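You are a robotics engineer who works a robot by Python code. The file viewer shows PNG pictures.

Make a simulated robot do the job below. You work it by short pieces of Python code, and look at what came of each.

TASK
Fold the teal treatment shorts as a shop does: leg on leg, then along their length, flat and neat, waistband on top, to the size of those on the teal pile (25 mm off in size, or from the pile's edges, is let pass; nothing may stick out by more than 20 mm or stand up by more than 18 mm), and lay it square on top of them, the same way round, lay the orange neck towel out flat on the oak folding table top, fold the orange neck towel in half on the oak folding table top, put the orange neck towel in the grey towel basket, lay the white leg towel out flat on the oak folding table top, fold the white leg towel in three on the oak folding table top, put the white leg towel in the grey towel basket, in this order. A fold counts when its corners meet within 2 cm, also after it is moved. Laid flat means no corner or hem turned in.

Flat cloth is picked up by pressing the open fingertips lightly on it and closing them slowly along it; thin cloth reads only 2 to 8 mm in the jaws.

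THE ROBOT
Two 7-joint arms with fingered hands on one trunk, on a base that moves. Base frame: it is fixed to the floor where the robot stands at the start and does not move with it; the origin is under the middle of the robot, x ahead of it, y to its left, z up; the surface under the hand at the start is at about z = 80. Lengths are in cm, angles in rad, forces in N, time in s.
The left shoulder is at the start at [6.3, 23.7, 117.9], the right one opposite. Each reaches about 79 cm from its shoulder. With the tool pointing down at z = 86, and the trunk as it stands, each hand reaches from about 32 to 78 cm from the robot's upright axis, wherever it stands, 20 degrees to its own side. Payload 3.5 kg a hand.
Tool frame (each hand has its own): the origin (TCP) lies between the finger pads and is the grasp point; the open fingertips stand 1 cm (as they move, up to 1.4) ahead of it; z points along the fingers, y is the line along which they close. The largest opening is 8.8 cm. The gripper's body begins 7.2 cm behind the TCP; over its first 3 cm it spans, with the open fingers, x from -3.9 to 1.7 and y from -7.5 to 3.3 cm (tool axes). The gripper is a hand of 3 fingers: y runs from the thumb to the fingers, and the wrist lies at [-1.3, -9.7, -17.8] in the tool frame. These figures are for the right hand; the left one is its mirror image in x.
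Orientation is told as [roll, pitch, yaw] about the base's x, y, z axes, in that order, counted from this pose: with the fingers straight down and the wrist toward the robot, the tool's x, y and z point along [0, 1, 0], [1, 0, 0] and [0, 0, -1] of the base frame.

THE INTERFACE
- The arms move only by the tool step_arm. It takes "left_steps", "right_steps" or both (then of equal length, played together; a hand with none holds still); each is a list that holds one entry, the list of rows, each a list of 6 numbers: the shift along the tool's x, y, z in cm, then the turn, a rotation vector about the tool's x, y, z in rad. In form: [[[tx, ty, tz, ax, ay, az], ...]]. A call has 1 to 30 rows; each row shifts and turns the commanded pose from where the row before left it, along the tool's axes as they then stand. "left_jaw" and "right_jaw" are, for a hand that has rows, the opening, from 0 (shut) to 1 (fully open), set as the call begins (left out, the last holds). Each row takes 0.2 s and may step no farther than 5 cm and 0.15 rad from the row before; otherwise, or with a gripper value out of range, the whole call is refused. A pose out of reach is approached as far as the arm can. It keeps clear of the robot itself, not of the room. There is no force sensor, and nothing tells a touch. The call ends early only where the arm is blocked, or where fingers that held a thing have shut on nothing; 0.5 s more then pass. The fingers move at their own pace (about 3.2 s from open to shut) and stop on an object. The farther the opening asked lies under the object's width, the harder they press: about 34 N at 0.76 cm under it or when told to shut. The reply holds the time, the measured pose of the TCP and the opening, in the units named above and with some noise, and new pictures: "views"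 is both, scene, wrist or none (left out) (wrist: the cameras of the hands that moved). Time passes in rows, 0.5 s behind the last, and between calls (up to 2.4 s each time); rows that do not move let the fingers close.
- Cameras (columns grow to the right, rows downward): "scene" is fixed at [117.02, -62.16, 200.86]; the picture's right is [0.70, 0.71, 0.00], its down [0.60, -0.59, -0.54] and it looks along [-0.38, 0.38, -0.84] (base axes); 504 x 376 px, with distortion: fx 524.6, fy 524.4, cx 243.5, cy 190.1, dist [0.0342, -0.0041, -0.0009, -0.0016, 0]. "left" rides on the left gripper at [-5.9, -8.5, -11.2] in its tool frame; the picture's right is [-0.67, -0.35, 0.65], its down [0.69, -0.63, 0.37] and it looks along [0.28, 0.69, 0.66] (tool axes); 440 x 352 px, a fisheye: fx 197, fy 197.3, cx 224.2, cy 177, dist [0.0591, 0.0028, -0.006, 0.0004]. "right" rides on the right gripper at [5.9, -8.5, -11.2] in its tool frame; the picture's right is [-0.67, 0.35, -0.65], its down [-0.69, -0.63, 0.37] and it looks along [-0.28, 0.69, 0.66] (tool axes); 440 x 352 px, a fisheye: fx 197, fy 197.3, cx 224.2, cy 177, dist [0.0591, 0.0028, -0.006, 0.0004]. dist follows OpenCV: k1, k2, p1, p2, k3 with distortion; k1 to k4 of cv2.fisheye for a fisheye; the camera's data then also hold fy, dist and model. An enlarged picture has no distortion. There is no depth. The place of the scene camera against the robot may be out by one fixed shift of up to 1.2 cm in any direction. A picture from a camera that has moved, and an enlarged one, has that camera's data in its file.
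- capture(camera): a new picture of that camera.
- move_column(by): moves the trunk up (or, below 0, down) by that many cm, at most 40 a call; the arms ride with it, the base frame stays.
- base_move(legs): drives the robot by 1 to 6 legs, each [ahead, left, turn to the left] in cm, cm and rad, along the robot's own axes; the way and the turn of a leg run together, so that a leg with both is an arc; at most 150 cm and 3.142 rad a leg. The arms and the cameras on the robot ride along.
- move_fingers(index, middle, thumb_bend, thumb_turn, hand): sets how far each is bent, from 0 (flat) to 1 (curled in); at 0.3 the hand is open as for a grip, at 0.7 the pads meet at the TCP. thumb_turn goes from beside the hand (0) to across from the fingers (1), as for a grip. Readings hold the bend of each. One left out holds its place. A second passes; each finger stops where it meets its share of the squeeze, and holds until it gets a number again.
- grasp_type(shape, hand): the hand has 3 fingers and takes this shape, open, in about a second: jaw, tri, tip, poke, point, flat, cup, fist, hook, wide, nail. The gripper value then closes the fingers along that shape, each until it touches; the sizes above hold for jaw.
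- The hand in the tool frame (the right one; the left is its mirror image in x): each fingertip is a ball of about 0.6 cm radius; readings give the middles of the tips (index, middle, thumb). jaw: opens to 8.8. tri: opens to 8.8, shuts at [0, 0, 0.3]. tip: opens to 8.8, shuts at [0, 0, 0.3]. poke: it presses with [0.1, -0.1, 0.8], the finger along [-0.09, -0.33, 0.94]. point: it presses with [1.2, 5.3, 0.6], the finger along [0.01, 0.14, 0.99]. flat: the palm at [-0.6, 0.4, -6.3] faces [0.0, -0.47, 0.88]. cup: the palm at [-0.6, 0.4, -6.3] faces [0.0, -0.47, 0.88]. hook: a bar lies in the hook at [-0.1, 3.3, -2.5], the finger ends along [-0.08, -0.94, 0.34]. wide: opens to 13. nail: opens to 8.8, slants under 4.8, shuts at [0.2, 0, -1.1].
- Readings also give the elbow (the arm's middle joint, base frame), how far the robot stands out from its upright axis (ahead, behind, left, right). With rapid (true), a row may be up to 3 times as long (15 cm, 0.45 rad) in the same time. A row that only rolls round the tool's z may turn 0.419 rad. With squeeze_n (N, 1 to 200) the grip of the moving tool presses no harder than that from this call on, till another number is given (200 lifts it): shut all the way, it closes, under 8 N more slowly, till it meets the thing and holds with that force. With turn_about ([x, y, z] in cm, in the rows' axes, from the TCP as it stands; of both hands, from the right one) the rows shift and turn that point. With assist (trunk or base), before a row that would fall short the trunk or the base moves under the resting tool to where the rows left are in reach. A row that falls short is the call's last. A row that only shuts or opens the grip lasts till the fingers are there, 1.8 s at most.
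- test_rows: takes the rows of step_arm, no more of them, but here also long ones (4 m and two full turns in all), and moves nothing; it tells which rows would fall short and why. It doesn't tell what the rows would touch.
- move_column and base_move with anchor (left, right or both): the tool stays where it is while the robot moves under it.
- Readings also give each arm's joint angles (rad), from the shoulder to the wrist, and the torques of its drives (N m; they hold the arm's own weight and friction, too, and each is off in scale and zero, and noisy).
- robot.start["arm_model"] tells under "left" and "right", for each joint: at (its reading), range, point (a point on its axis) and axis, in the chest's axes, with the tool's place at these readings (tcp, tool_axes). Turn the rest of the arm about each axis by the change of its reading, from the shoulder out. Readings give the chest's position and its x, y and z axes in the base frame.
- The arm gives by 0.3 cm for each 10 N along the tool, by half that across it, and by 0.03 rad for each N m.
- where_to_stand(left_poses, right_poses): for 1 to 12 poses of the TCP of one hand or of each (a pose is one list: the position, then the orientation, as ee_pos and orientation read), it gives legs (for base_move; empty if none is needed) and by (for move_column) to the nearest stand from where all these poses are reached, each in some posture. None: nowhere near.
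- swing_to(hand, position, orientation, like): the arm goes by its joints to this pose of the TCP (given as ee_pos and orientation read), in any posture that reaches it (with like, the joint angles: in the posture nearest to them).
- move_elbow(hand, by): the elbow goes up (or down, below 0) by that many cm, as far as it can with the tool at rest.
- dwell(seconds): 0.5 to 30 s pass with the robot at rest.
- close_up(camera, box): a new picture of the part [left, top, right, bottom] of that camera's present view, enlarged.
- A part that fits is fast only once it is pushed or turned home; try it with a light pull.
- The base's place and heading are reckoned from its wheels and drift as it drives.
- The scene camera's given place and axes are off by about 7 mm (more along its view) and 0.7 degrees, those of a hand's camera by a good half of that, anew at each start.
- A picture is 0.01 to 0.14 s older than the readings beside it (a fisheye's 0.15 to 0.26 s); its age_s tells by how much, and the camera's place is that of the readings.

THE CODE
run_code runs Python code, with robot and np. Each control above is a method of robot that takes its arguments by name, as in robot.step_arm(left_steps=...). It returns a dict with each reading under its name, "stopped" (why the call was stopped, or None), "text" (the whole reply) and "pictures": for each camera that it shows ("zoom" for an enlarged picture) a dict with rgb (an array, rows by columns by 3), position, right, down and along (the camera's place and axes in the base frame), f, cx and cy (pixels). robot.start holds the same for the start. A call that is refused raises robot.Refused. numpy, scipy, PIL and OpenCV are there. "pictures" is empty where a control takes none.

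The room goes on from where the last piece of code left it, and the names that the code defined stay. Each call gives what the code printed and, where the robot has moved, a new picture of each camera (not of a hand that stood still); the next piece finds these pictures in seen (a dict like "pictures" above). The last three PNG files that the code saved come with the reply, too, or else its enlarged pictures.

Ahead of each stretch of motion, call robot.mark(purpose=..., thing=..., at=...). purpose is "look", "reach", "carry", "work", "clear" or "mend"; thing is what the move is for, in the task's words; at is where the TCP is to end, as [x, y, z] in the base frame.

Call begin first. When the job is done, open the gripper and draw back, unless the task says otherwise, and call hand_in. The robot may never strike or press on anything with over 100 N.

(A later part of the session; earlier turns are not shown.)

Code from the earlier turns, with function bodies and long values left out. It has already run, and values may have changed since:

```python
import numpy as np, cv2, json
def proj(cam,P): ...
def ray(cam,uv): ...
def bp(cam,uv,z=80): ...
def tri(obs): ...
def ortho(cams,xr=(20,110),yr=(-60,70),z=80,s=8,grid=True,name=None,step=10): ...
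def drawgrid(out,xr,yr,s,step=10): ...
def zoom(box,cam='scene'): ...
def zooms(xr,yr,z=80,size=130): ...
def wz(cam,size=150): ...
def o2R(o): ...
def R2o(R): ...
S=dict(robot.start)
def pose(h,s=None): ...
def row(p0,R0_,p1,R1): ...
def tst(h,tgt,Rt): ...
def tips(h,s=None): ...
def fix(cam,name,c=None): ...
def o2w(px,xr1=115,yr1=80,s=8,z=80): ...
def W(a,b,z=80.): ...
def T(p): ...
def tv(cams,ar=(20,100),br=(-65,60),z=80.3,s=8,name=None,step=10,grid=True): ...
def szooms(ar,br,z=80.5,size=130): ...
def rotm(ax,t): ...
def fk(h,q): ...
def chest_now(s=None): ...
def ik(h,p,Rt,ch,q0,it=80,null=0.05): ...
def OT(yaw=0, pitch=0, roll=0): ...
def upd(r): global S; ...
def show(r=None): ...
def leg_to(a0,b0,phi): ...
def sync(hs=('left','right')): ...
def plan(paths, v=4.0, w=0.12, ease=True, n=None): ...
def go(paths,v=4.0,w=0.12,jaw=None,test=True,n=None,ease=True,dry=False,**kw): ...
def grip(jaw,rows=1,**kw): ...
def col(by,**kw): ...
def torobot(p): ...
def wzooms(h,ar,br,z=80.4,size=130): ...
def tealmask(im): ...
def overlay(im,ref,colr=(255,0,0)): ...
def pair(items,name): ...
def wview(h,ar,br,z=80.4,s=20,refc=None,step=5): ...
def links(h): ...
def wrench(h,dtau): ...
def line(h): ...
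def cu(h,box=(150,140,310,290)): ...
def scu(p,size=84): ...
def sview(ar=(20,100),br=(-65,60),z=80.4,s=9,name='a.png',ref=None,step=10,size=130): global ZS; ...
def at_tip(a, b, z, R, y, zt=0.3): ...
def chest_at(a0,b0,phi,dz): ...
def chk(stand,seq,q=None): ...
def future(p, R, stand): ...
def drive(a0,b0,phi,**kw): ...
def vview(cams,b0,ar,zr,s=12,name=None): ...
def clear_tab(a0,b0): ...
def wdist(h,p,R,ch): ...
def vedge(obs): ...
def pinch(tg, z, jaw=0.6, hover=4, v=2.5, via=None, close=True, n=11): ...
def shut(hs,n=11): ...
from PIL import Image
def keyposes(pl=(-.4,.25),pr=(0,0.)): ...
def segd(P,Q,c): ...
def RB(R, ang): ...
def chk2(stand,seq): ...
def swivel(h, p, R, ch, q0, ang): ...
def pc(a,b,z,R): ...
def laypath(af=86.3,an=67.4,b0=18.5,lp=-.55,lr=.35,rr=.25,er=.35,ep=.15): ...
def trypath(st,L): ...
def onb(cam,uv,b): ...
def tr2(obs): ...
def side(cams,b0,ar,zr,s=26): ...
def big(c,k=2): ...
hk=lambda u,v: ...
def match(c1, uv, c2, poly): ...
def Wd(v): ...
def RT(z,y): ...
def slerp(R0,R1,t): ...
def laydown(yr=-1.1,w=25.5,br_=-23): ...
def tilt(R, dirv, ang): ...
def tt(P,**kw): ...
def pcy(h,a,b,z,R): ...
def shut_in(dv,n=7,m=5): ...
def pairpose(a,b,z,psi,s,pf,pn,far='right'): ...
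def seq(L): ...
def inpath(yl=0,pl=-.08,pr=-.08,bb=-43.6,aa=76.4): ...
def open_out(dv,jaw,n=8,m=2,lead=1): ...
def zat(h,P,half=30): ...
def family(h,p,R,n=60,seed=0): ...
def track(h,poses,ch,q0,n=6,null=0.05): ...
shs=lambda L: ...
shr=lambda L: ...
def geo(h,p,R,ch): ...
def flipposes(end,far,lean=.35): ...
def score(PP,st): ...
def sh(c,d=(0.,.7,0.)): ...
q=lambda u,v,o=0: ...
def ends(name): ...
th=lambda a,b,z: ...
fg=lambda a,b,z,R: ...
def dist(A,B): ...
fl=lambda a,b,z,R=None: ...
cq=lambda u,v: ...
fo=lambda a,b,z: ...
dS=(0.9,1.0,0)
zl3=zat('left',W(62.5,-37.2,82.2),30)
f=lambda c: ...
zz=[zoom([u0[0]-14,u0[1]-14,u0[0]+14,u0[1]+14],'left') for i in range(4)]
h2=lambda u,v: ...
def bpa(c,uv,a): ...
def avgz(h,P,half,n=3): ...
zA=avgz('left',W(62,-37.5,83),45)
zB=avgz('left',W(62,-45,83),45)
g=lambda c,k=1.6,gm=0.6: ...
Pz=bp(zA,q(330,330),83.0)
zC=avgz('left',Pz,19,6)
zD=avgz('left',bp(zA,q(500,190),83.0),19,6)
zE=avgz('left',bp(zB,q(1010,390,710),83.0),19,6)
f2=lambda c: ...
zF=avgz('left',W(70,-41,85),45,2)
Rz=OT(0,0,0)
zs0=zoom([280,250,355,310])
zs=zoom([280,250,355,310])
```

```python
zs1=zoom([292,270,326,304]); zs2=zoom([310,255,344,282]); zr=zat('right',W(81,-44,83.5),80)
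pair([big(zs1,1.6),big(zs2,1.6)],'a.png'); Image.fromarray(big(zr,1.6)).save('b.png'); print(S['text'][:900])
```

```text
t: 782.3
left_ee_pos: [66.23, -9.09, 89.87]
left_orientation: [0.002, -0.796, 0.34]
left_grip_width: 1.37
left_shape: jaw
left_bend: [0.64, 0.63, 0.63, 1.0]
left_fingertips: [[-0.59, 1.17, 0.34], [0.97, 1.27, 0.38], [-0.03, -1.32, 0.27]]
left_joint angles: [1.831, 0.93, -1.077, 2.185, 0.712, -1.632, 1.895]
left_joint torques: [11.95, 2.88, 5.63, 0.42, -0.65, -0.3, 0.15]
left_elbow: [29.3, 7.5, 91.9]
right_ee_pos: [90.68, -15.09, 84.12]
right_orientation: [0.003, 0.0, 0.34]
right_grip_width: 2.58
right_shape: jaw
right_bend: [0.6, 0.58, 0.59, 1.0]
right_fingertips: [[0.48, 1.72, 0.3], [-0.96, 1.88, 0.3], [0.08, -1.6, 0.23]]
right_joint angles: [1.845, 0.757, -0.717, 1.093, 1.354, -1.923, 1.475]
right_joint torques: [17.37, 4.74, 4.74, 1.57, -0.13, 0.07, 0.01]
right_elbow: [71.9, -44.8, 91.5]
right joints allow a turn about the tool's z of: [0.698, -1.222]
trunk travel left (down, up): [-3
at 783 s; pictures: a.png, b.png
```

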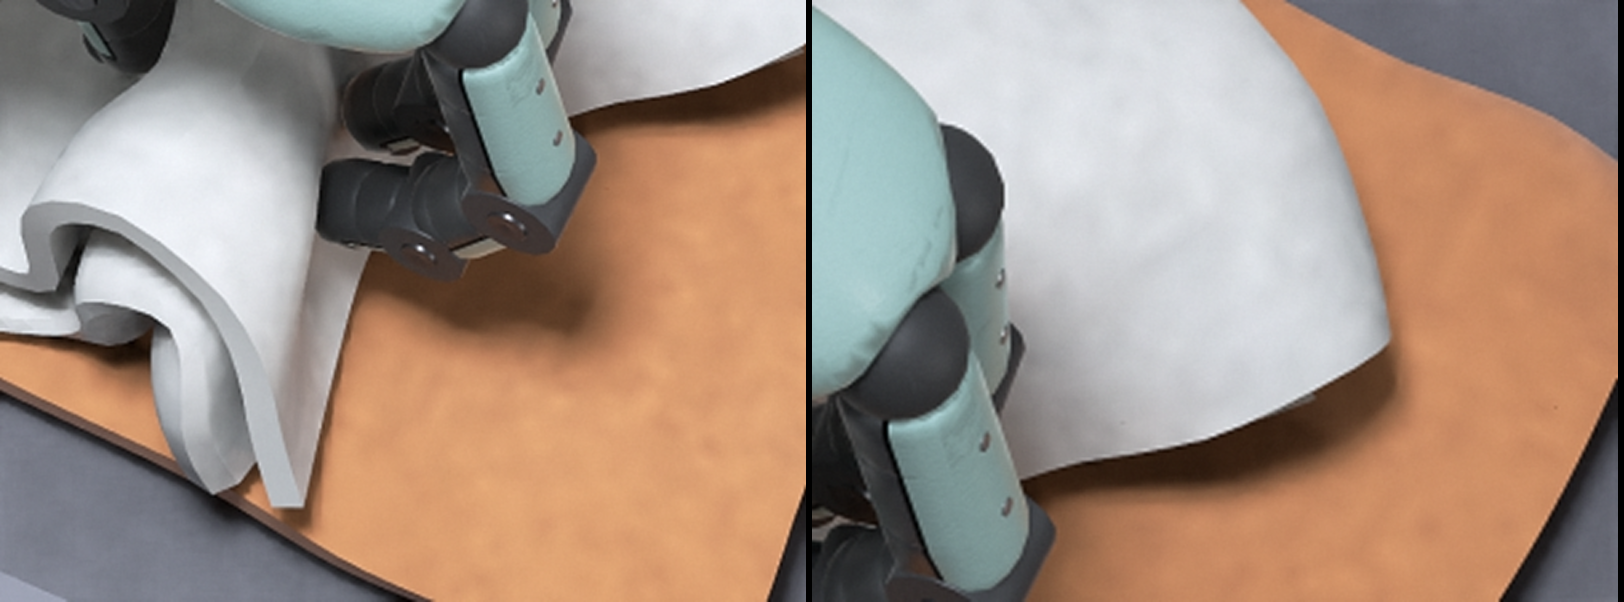

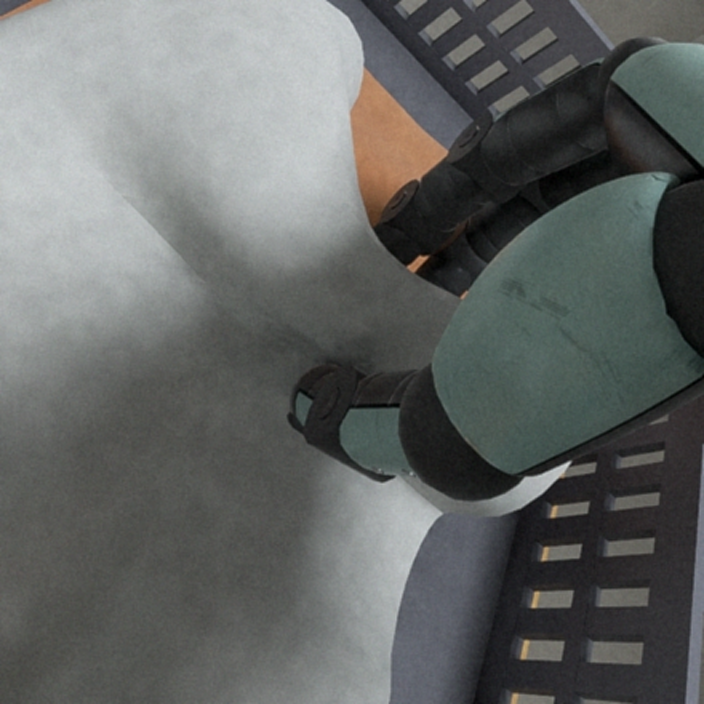

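```python
Rp=OT(0,-0.35,0)
robot.mark(purpose='mend',thing='white leg towel',at=W(81.8,-44.1,87.0).tolist())
go({'right':[(W(80.7,-44.3,85.4),OT(0,-0.15,0)),(W(81.8,-44.1,87.0),Rp)]},v=0.5,w=0.05)
print(line('right'),S['right_grip_width'])
zs=zoom([270,245,355,310]); zl=zat('left',W(70,-41,85),70)
pair([big(zs,1.6),big(zl,1.6)],'a.png')
```

```text
r z 86.95 dz -0.05 a 81.72 b -44.14 tq [16.06, 6.14, 6.04, 1.44, -0.37, 0.09, 0.05] tipz [87.26 87.24 86.05] 2.55
at 785 s; pictures: scene, right, a.png
```

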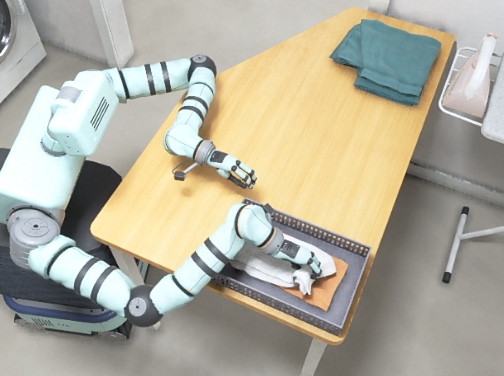

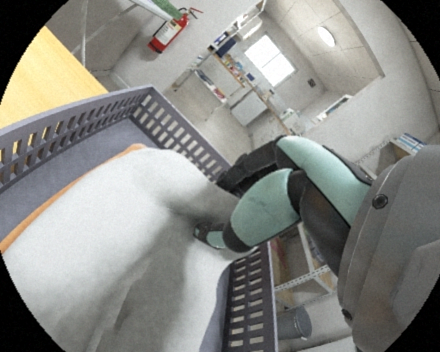

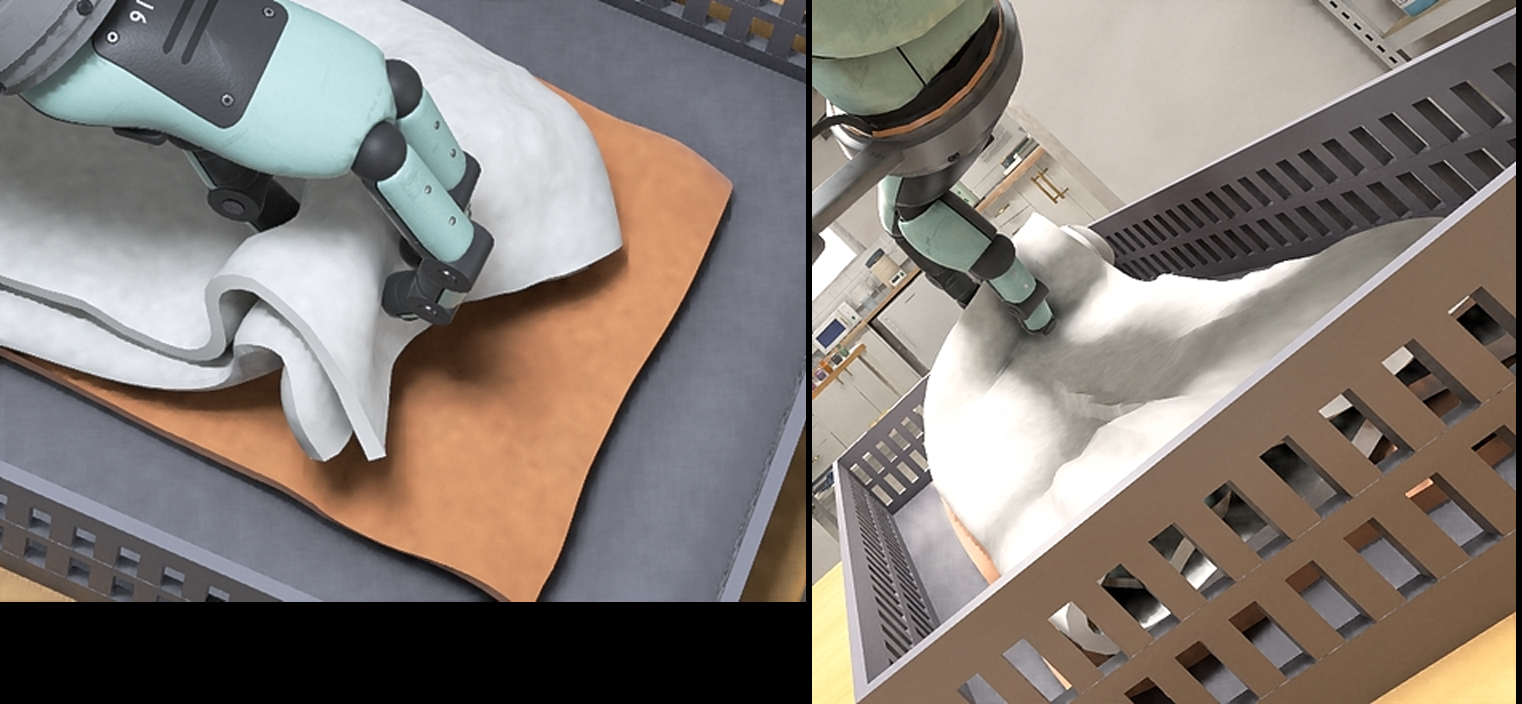

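```python
zC2=avgz('left',Pz,24,5); zD2=avgz('left',W(62,-44,83),26,5)
f2=lambda c:np.clip(255*(big(c,1.9).astype(float)/200)**0.55,0,255).astype('uint8')
pair([f2(zC2),f2(zD2)],'a.png')
zb=zoom([205,195,375,335]); Image.fromarray(big(zb,2)).save('b.png')
```

```text
at 785 s; pictures: a.png, b.png
```

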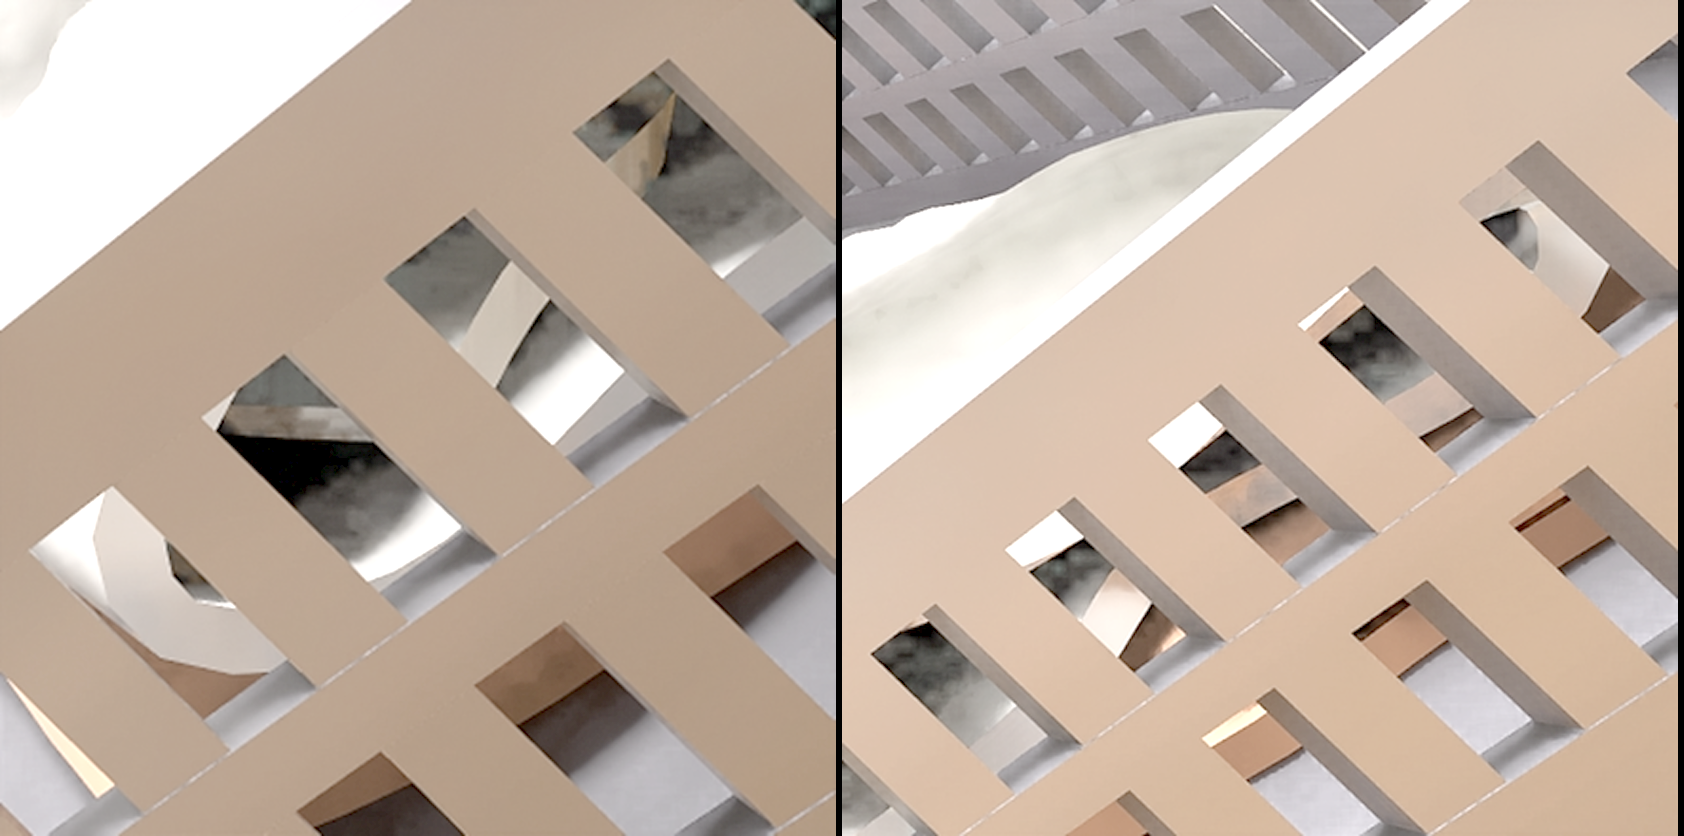

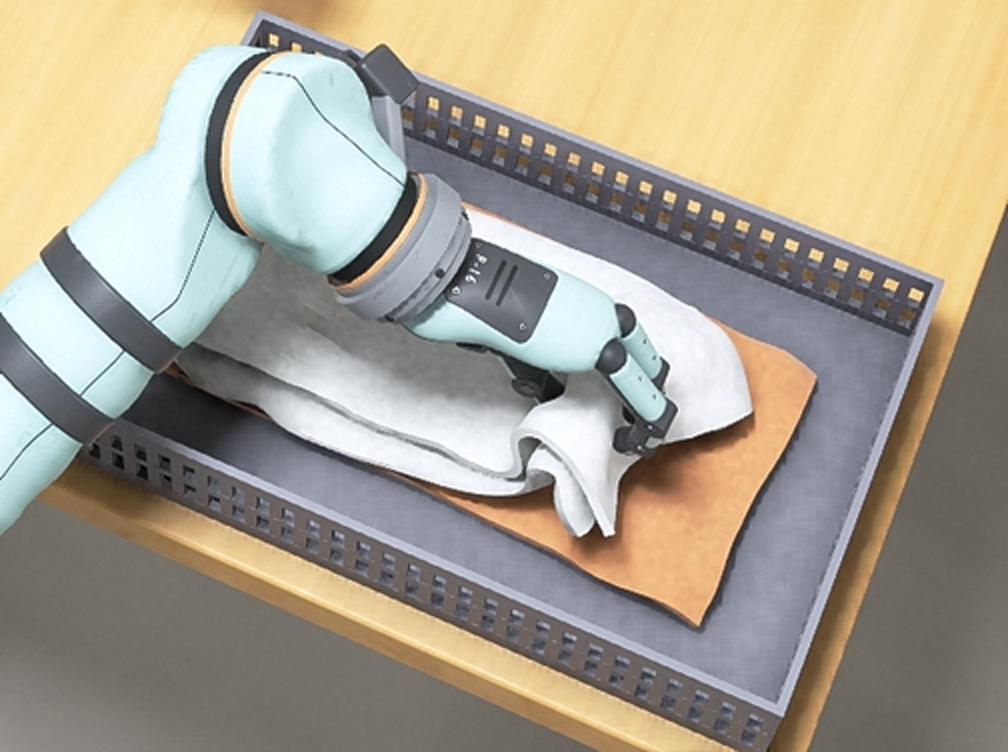

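```python
h9=lambda u,v,o=0:((u-o)/1.9,v/1.9)
for nm,c,uv in [('apex',zC2,h9(135,610)),('A',zC2,h9(450,440)),('edge1',zC2,h9(530,285)),('edge2',zC2,h9(650,140)),('base',zC2,h9(630,400)),('fold1',zD2,h9(1580,255,842)),('top45',zD2,h9(1330,315,842)),('top42',zD2,h9(1060,555,842))]:
    print(nm,[T(bp(c,uv,z)).round(1) for z in (82,82.5,83,83.5,84)])
```

```text
apex [array([ 63.3, -35.3,  82. ]), array([ 62.4, -35.3,  82.5]), array([ 61.5, -35.4,  83. ]), array([ 60.5, -35.5,  83.5]), array([ 59.6, -35.5,  84. ])]
A [array([ 62.7, -37.6,  82. ]), array([ 61.8, -37.6,  82.5]), array([ 60.9, -37.5,  83. ]), array([ 60. , -37.4,  83.5]), array([ 59.2, -37.4,  84. ])]
edge1 [array([ 63.7, -38.8,  82. ]), array([ 62.7, -38.7,  82.5]), array([ 61.8, -38.6,  83. ]), array([ 60.9, -38.4,  83.5]), array([ 59.9, -38.3,  84. ])]
edge2 [array([ 64.3, -40.1,  82. ]), array([ 63.3, -39.9,  82.5]), array([ 62.4, -39.8,  83. ]), array([ 61.4, -39.6,  83.5]), array([ 60.4, -39.4,  84. ])]
base [array([ 61.9, -38.5,  82. ]), array([ 61. , -38.4,  82.5]), array([ 60.2, -38.3,  83. ]), array([ 59.4, -38.2,  83.5]), array([ 58.5, -38.1,  84. ])]
fold1 [array([ 63.1, -47.3,  82. ]), array([ 62.2, -46.8,  82.5]), array([ 61.3, -46.2,  83. ]), array([ 60.4, -45.6,  83.5]), array([ 59.5, -45.1,  84. ])]
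top45 [array([ 65. , -46.7,  82. ]), array([ 64. , -46.2,  82.5]), array([ 63. , -45.7,  83. ]), array([ 62. , -45.1,  83.5]), array([ 61. , -44.6,  84. ])]
top42 [array([ 64.3, -43.3,  82. ]), array([ 63.4, -43. ,  82.5]), array([ 62.4, -42.6,  83. ]), array([ 61.4, -42.3,  83.5]), array([ 60.5, -41.9,  84. ])]
at 785 s; pictures: none, as the robot has not moved
```

```python
robot.mark(purpose='mend',thing='white leg towel',at=W(83.6,-44.1,87.2).tolist())
go({'right':[(W(83.6,-44.1,87.2),Rp)]},v=0.4)
print(line('right'),S['right_grip_width'])
zC3=avgz('left',Pz,24,3); zD3=avgz('left',W(62,-44,83),26,3)
pair([f2(zC3),f2(zD3)],'a.png')
zb=zoom([205,195,375,335]); Image.fromarray(big(zb,2)).save('b.png')
```

```text
r z 87.18 dz -0.02 a 83.60 b -44.17 tq [16.85, 5.42, 5.47, 1.67, -0.36, 0.09, 0.05] tipz [87.49 87.46 86.29] 2.55
at 786 s; pictures: scene, right, a.png, b.png
```

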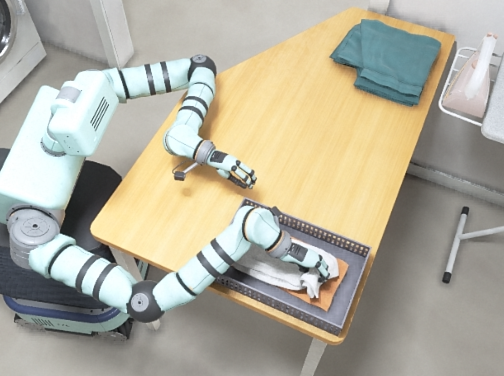

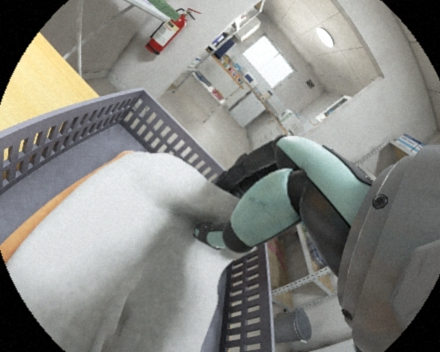

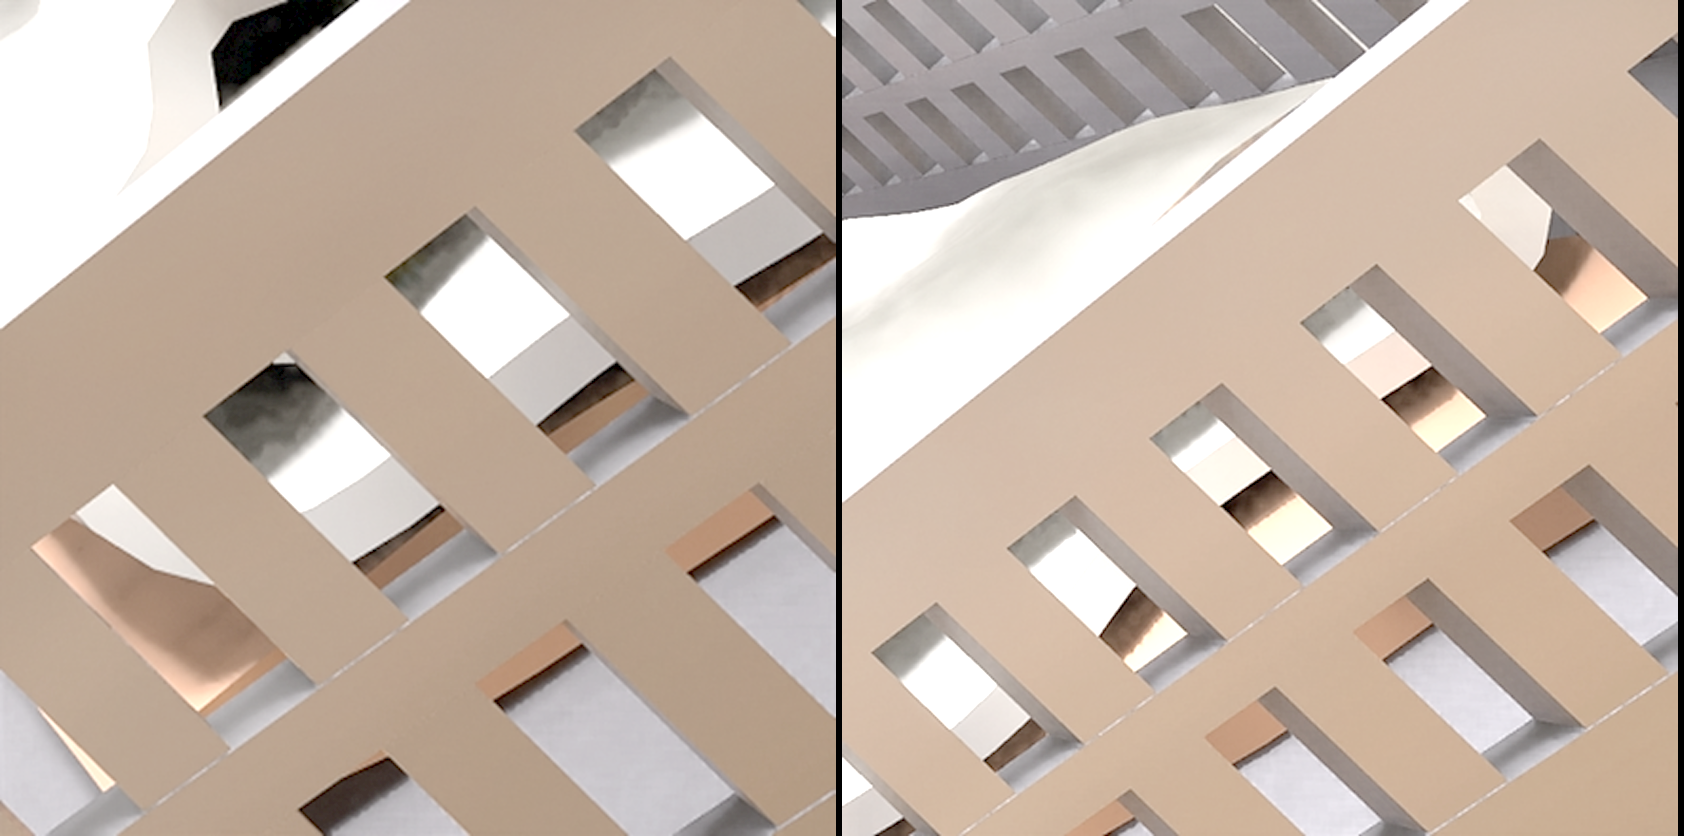

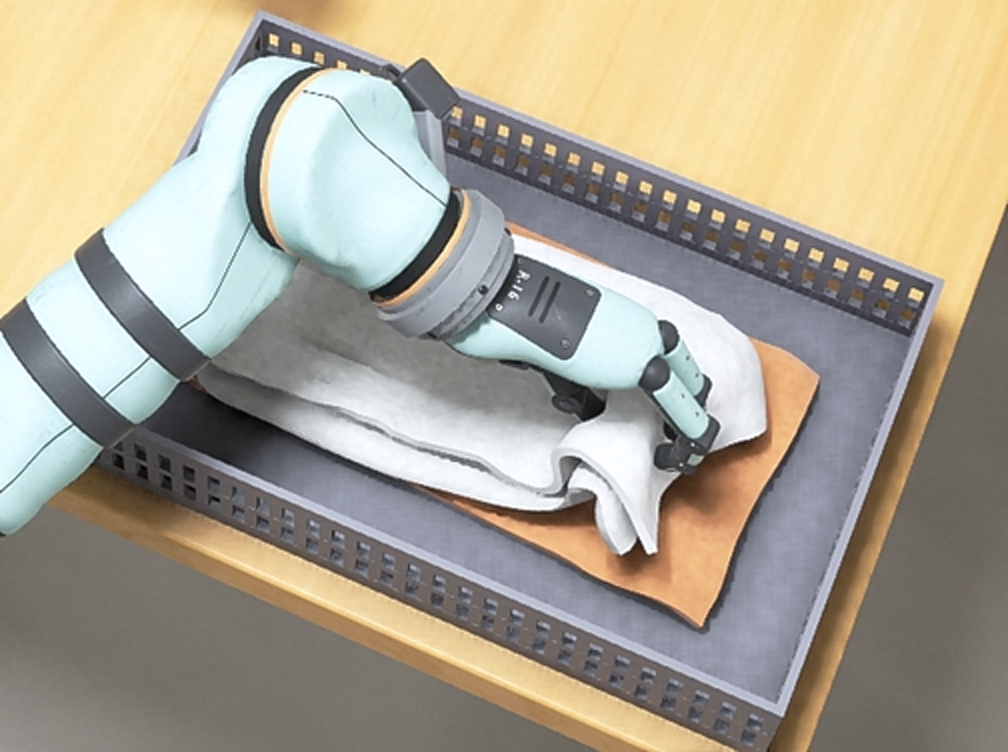

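```python
zG=avgz('left',W(63,-40.5,85),62,3)
Image.fromarray(g(zG,2.4,0.7)).save('a.png')
zr=zat('right',W(66,-41,84),70); Image.fromarray(big(zr,1.6)).save('b.png')
```

```text
Traceback (most recent call last):
  File "code308", line 3, in <module>
    zr=zat('right',W(66,-41,84),70); Image.fromarray(big(zr,1.6)).save('b.png')
  File "code170", line 8, in zat
    return zoom([int(max(0,u-half)),int(max(0,v-half)),int(min(439,u+half)),int(min(351,v+half))],h)
  File "code2", line 68, in zoom
    return robot.close_up(camera=cam,box=[int(b) for b in box])['pictures']['zoom']
           ~~~~~~~~~~~~~~^^^^^^^^^^^^^^^^^^^^^^^^^^^^^^^^^^^^^^
Refused: 389 is not a number from 0 to 352
at 786 s; pictures: a.png
```

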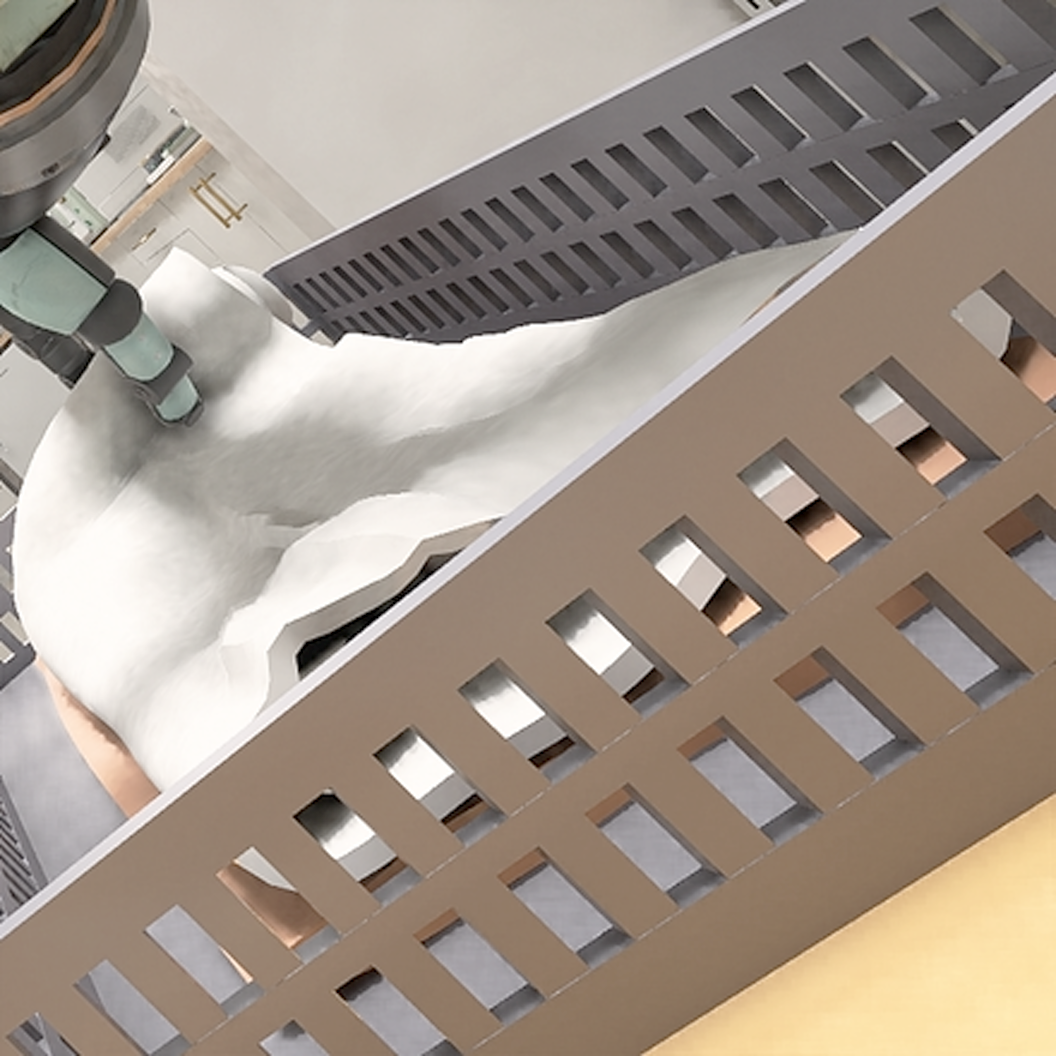

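```python
robot.mark(purpose='clear',thing='white leg towel',at=W(86.6,-44.1,88.6).tolist())
open_out({'right':(3.0,0,1.4)},1.0,n=11,m=1,lead=1)
zs=zoom([270,245,355,310]); zG=avgz('left',W(63,-40.5,85),62,2)
pair([big(zs,1.6),g(zG,1.6,0.7)],'a.png')
```

```text
r z 88.64 dz 0.04 a 86.53 b -44.18 tq [17.03, 6.1, 4.91, 1.98, -0.26, 0.12, 0.05] tipz [90.13 90.07 86.83] 8.78 [array([ 91.3, -43.6,  90.1]), array([ 91.3, -45.2,  90.1]), array([ 81.9, -44.2,  86.8])]
at 790 s; pictures: scene, right, a.png
```

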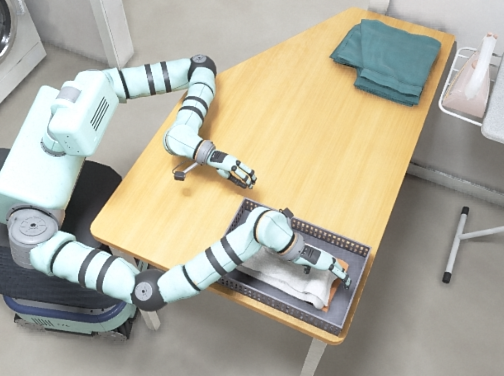

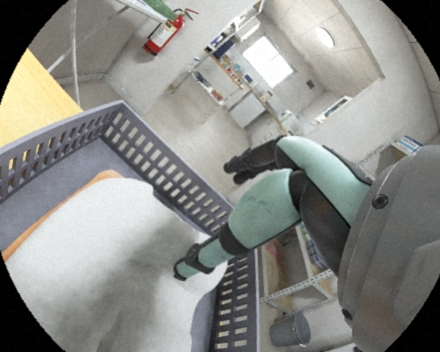

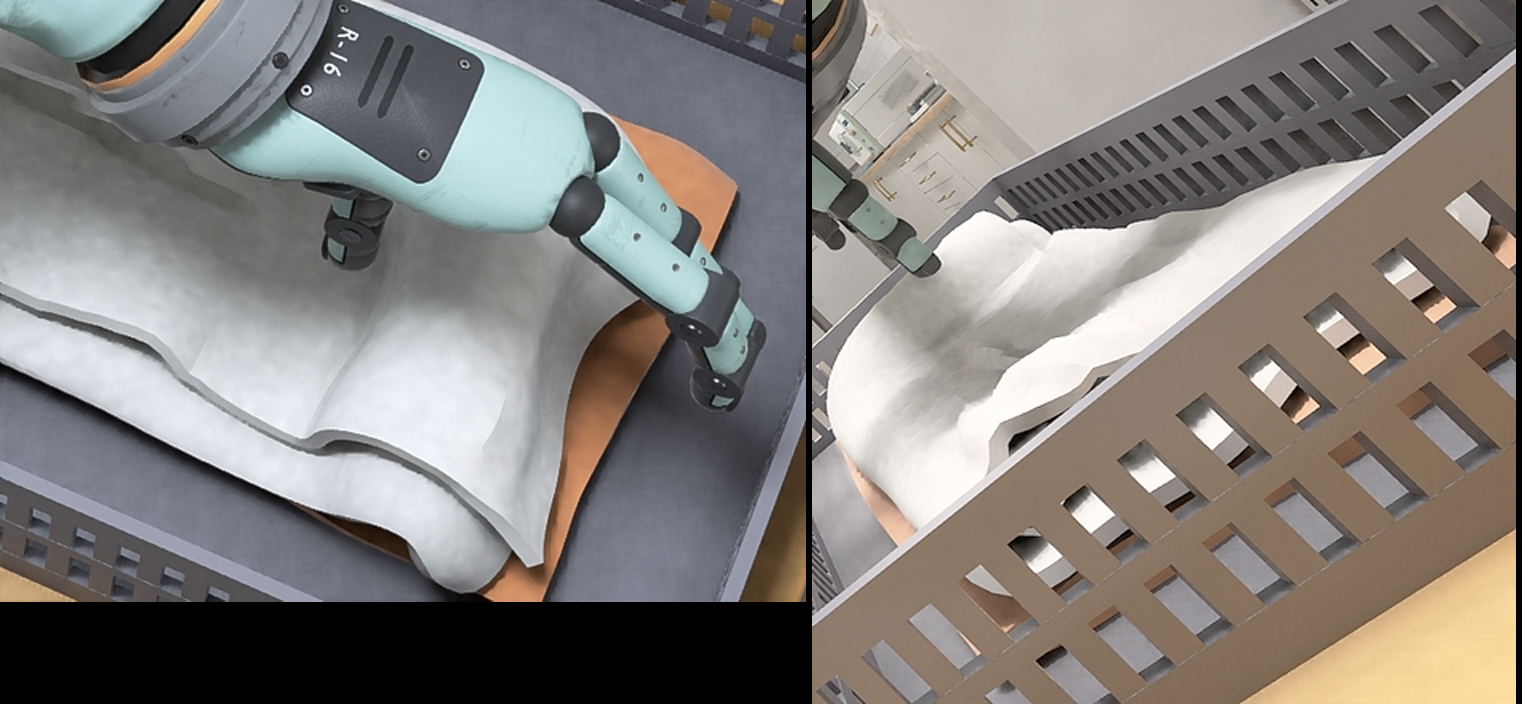

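```python
zs1=zoom([306,282,340,312]); zs2=zoom([228,240,300,300]); zr=zat('right',W(86,-43,83.5),75)
pair([big(zs1,1.6),big(zs2,1.6)],'a.png'); Image.fromarray(big(zr,1.6)).save('b.png')
```

```text
at 790 s; pictures: a.png, b.png
```

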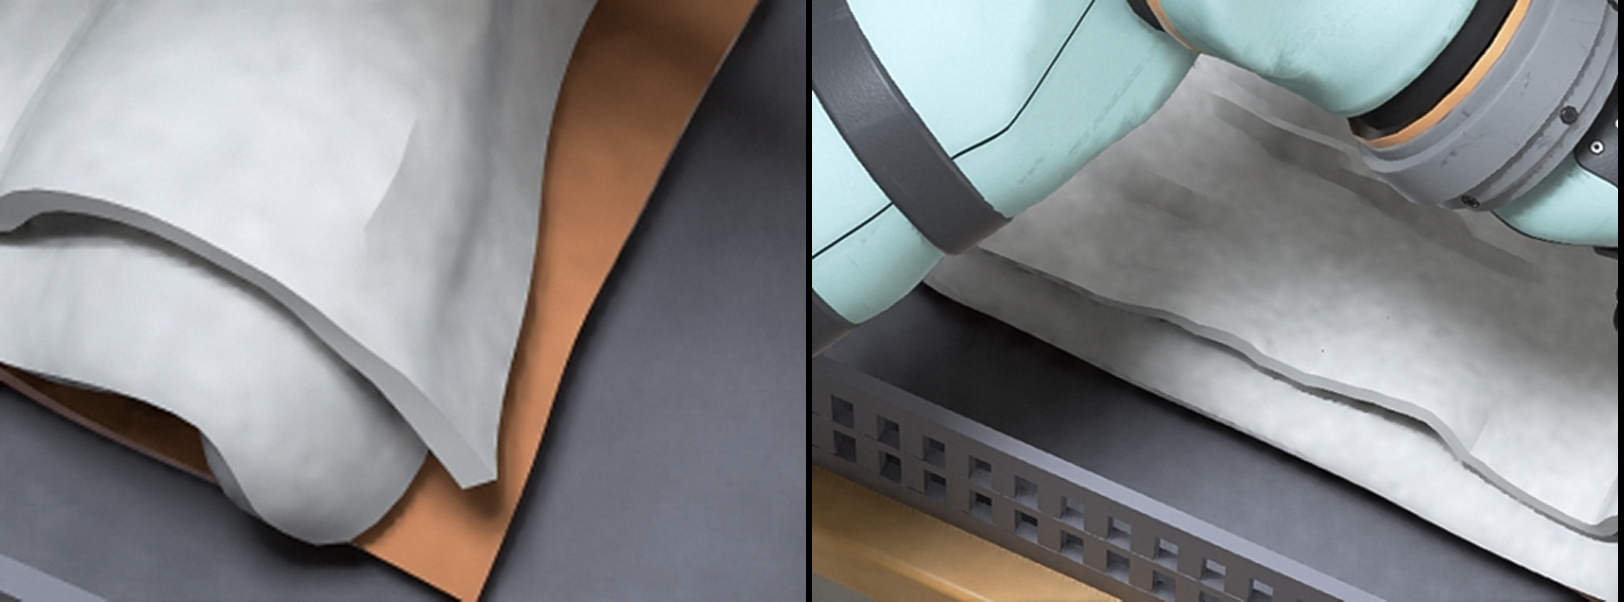

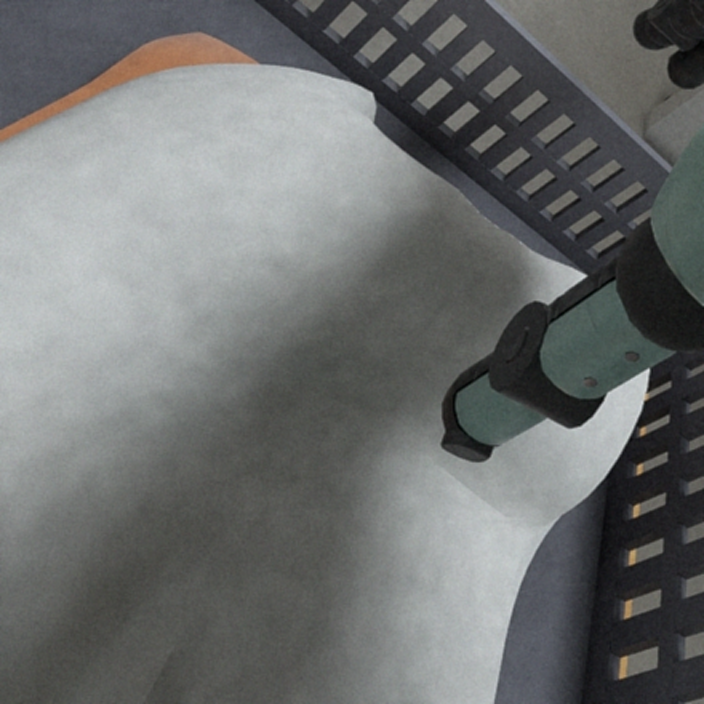

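```python
sync()
robot.mark(purpose='mend',thing='white leg towel',at=W(58.5,-35.5,89.0).tolist())
go({'left':[(W(58.5,-35.5,89.0),Rz)]},v=2.0,w=0.11)
zH=avgz('left',W(65,-41.5,83.5),72,3)
Image.fromarray(g(zH,2.4,0.75)).save('a.png')
```

```text
at 792 s; pictures: scene, left, a.png
```

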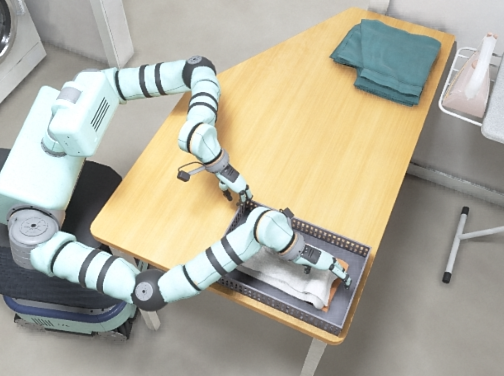

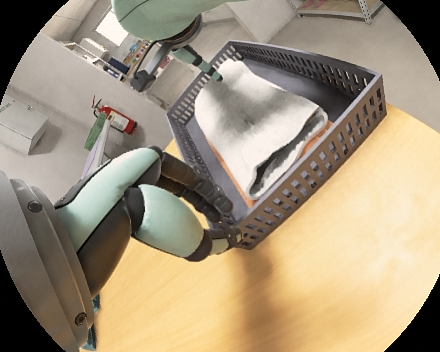

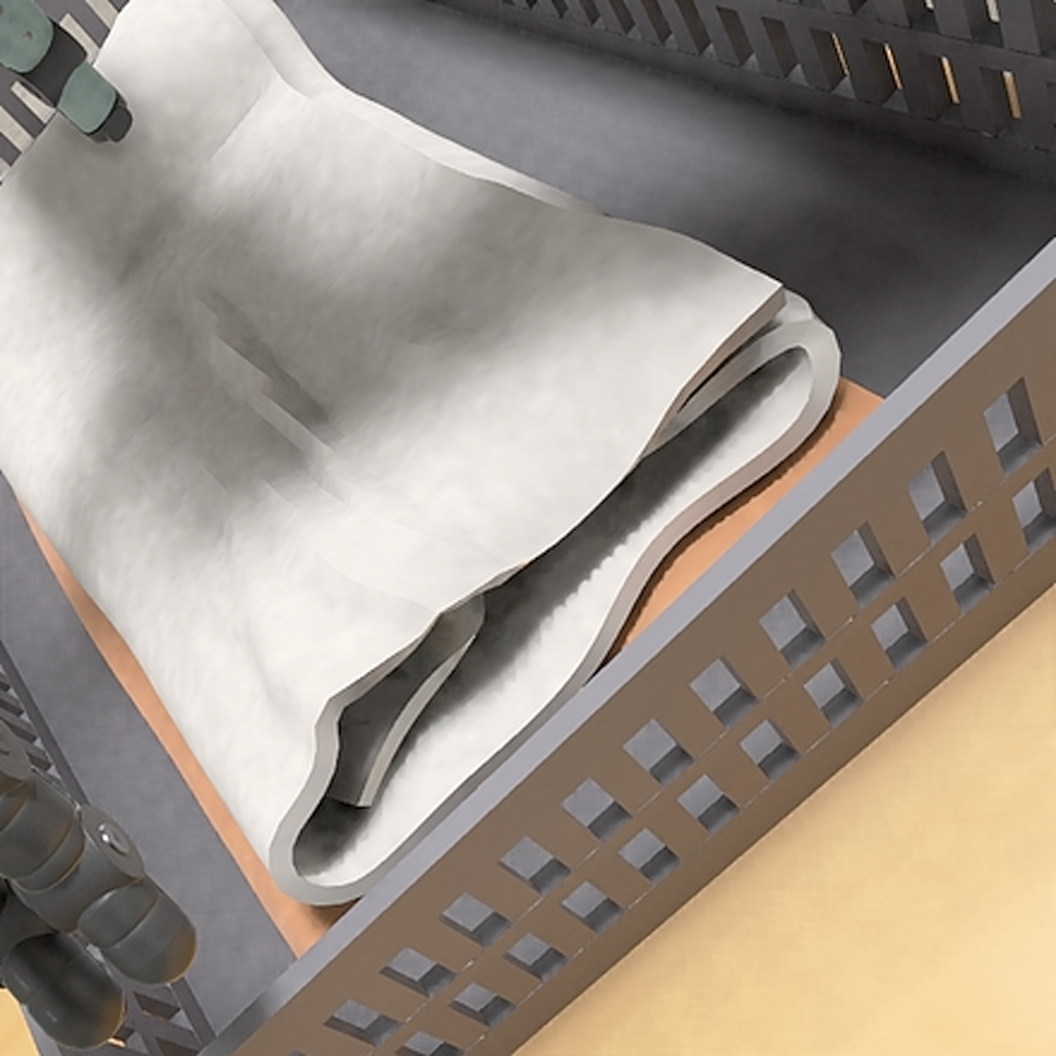

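```python
zI=avgz('left',bp(zH,hk(450,680),83.5),24,4); zJ=avgz('left',bp(zH,hk(730,400),83.5),24,4)
pair([g(zI,1.9,0.65),g(zJ,1.9,0.65)],'a.png')
print('top k1',tr2([(zH,hk(332,697)),(zG,q(1000,425,812))]))
print('top k2',tr2([(zH,hk(440,612)),(zG,q(1095,368,812))]))
print('fold1',tr2([(zH,hk(835,370)),(zG,q(1482,215,812))]))
for nm,uv in [('A',(365,803)),('apex',(283,865)),('kink',(478,625)),('base mid',(600,650)),('B',(782,288)),('in',(665,445))]:
    print(nm,[T(bp(zH,hk(*uv),z)).round(1) for z in (82,83,84,85)])
```

```text
top k1 (array([ 63.9, -38.5,  85. ]), (array([0.04, 0.04]),))
top k2 (array([ 63.9, -40.8,  84.7]), (array([0.08, 0.08]),))
fold1 (array([ 63.9, -47.8,  82.1]), (array([0.02, 0.02]),))
A [array([ 64.1, -37.1,  82. ]), array([ 63.3, -37.4,  83. ]), array([ 62.6, -37.6,  84. ]), array([ 61.8, -37.8,  85. ])]
apex [array([ 64.4, -35. ,  82. ]), array([ 63.6, -35.4,  83. ]), array([ 62.8, -35.7,  84. ]), array([ 62. , -36.1,  85. ])]
kink [array([ 65.3, -40.9,  82. ]), array([ 64.5, -41. ,  83. ]), array([ 63.7, -41. ,  84. ]), array([ 62.8, -41. ,  85. ])]
base mid [array([ 63. , -42.1,  82. ]), array([ 62.3, -42.1,  83. ]), array([ 61.6, -42. ,  84. ]), array([ 60.9, -42. ,  85. ])]
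B [array([ 66.1, -48.6,  82. ]), array([ 65.2, -48.2,  83. ]), array([ 64.3, -47.9,  84. ]), array([ 63.4, -47.5,  85. ])]
in [array([ 65.3, -45.4,  82. ]), array([ 64.5, -45.2,  83. ]), array([ 63.7, -45. ,  84. ]), array([ 62.8, -44.8,  85. ])]
at 792 s; pictures: a.png
```

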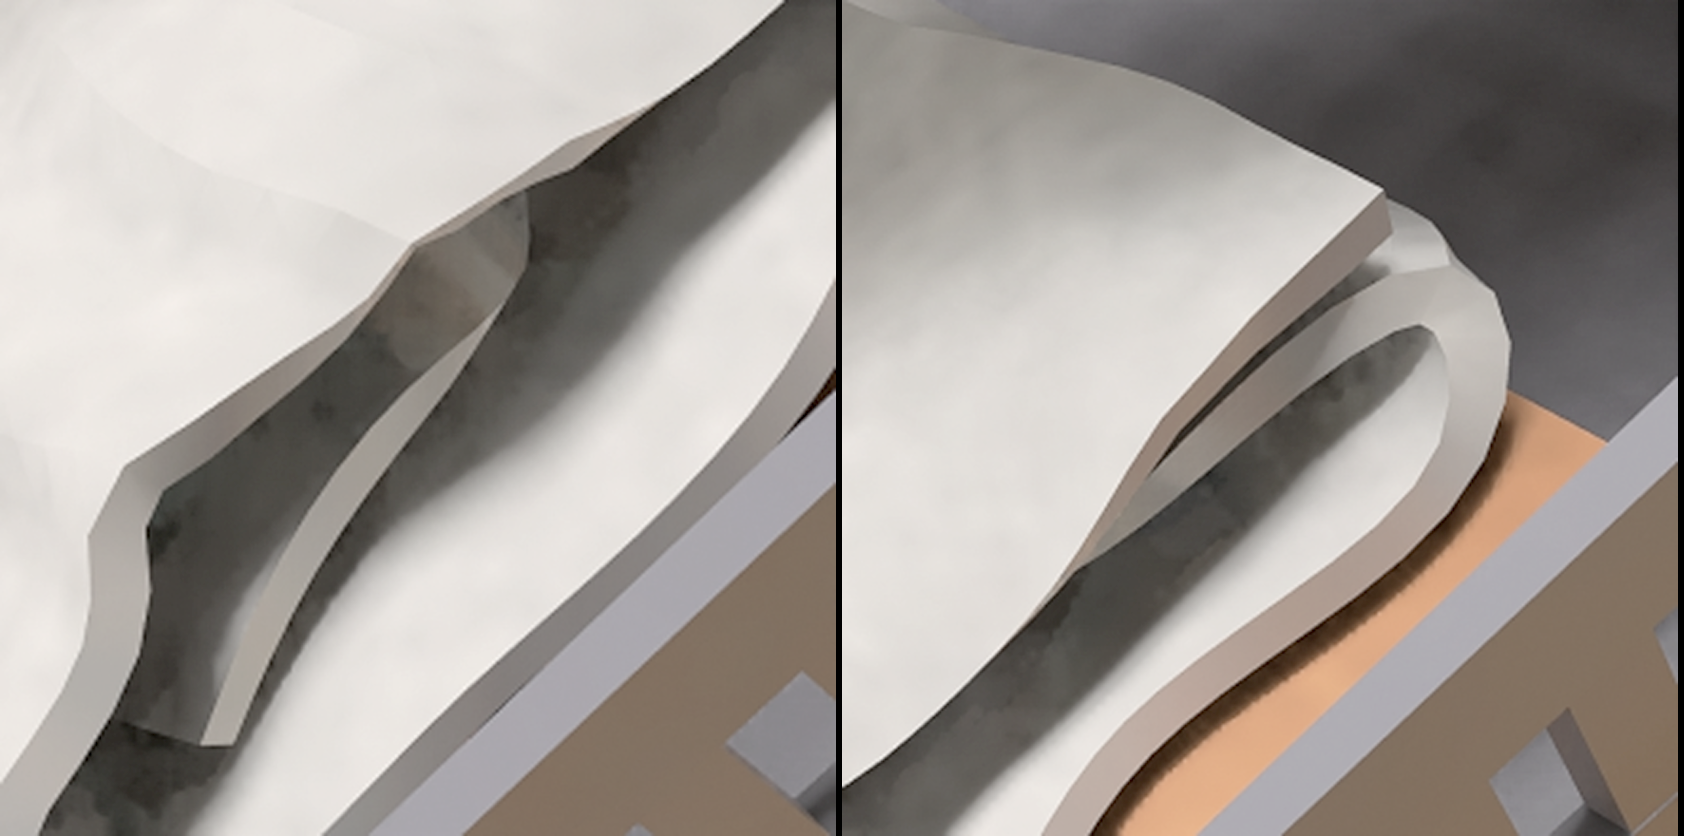

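```python
zs1=zoom([306,282,340,312]); zs_=sh(zs1,dS); zr=zat('right',W(86,-43,83.5),75); zl=zat('left',W(86,-46,84),25)
for nm,uv in [('topcorner',(495,482)),('wall',(425,455)),('rollfront',(330,545)),('arch',(200,425)),('hem apex',(290,290)),('hem foot',(0,215)),('edge mid',(555,110))]:
    print(nm,[T(bp(zs_,q(*uv),z)).round(1) for z in (81.5,82.5,83.5,84.5,85.5)])
for z in (83.5,84,84.5,85,85.5): print(z,(proj(zr,bp(zs_,q(290,280),z))*1.6).round(),(proj(zr,bp(zs_,q(380,360),z))*1.6).round(),(proj(zl,bp(zs_,q(290,280),z))*1.6+[710,0]).round())
pair([big(zr,1.6),big(zl,1.6)],'a.png')
```

```text
topcorner [array([ 89.3, -48.1,  81.5]), array([ 89.3, -48.5,  82.5]), array([ 89.3, -48.9,  83.5]), array([ 89.3, -49.3,  84.5]), array([ 89.3, -49.7,  85.5])]
wall [array([ 88.4, -48.1,  81.5]), array([ 88.4, -48.5,  82.5]), array([ 88.4, -48.9,  83.5]), array([ 88.5, -49.3,  84.5]), array([ 88.5, -49.7,  85.5])]
rollfront [array([ 87.8, -49.6,  81.5]), array([ 87.8, -50. ,  82.5]), array([ 87.8, -50.4,  83.5]), array([ 87.9, -50.8,  84.5]), array([ 87.9, -51.2,  85.5])]
arch [array([ 85.9, -48.9,  81.5]), array([ 85.9, -49.3,  82.5]), array([ 86. , -49.7,  83.5]), array([ 86. , -50.1,  84.5]), array([ 86. , -50.5,  85.5])]
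hem apex [array([ 86.2, -46.9,  81.5]), array([ 86.3, -47.3,  82.5]), array([ 86.3, -47.7,  83.5]), array([ 86.3, -48.1,  84.5]), array([ 86.4, -48.6,  85.5])]
hem foot [array([ 82.8, -47.5,  81.5]), array([ 82.8, -47.9,  82.5]), array([ 82.9, -48.3,  83.5]), array([ 83. , -48.8,  84.5]), array([ 83. , -49.2,  85.5])]
edge mid [array([ 88.3, -43.4,  81.5]), array([ 88.3, -43.8,  82.5]), array([ 88.3, -44.3,  83.5]), array([ 88.3, -44.7,  84.5]), array([ 88.3, -45.2,  85.5])]
83.5 [564. 373.] [585. 341.] [1164.  320.]
84 [583. 370.] [603. 338.] [1153.  285.]
84.5 [603. 366.] [621. 334.] [1143.  249.]
85 [623. 362.] [640. 331.] [1132.  212.]
85.5 [643. 358.] [659. 327.] [1120.  175.]
at 792 s; pictures: a.png
```

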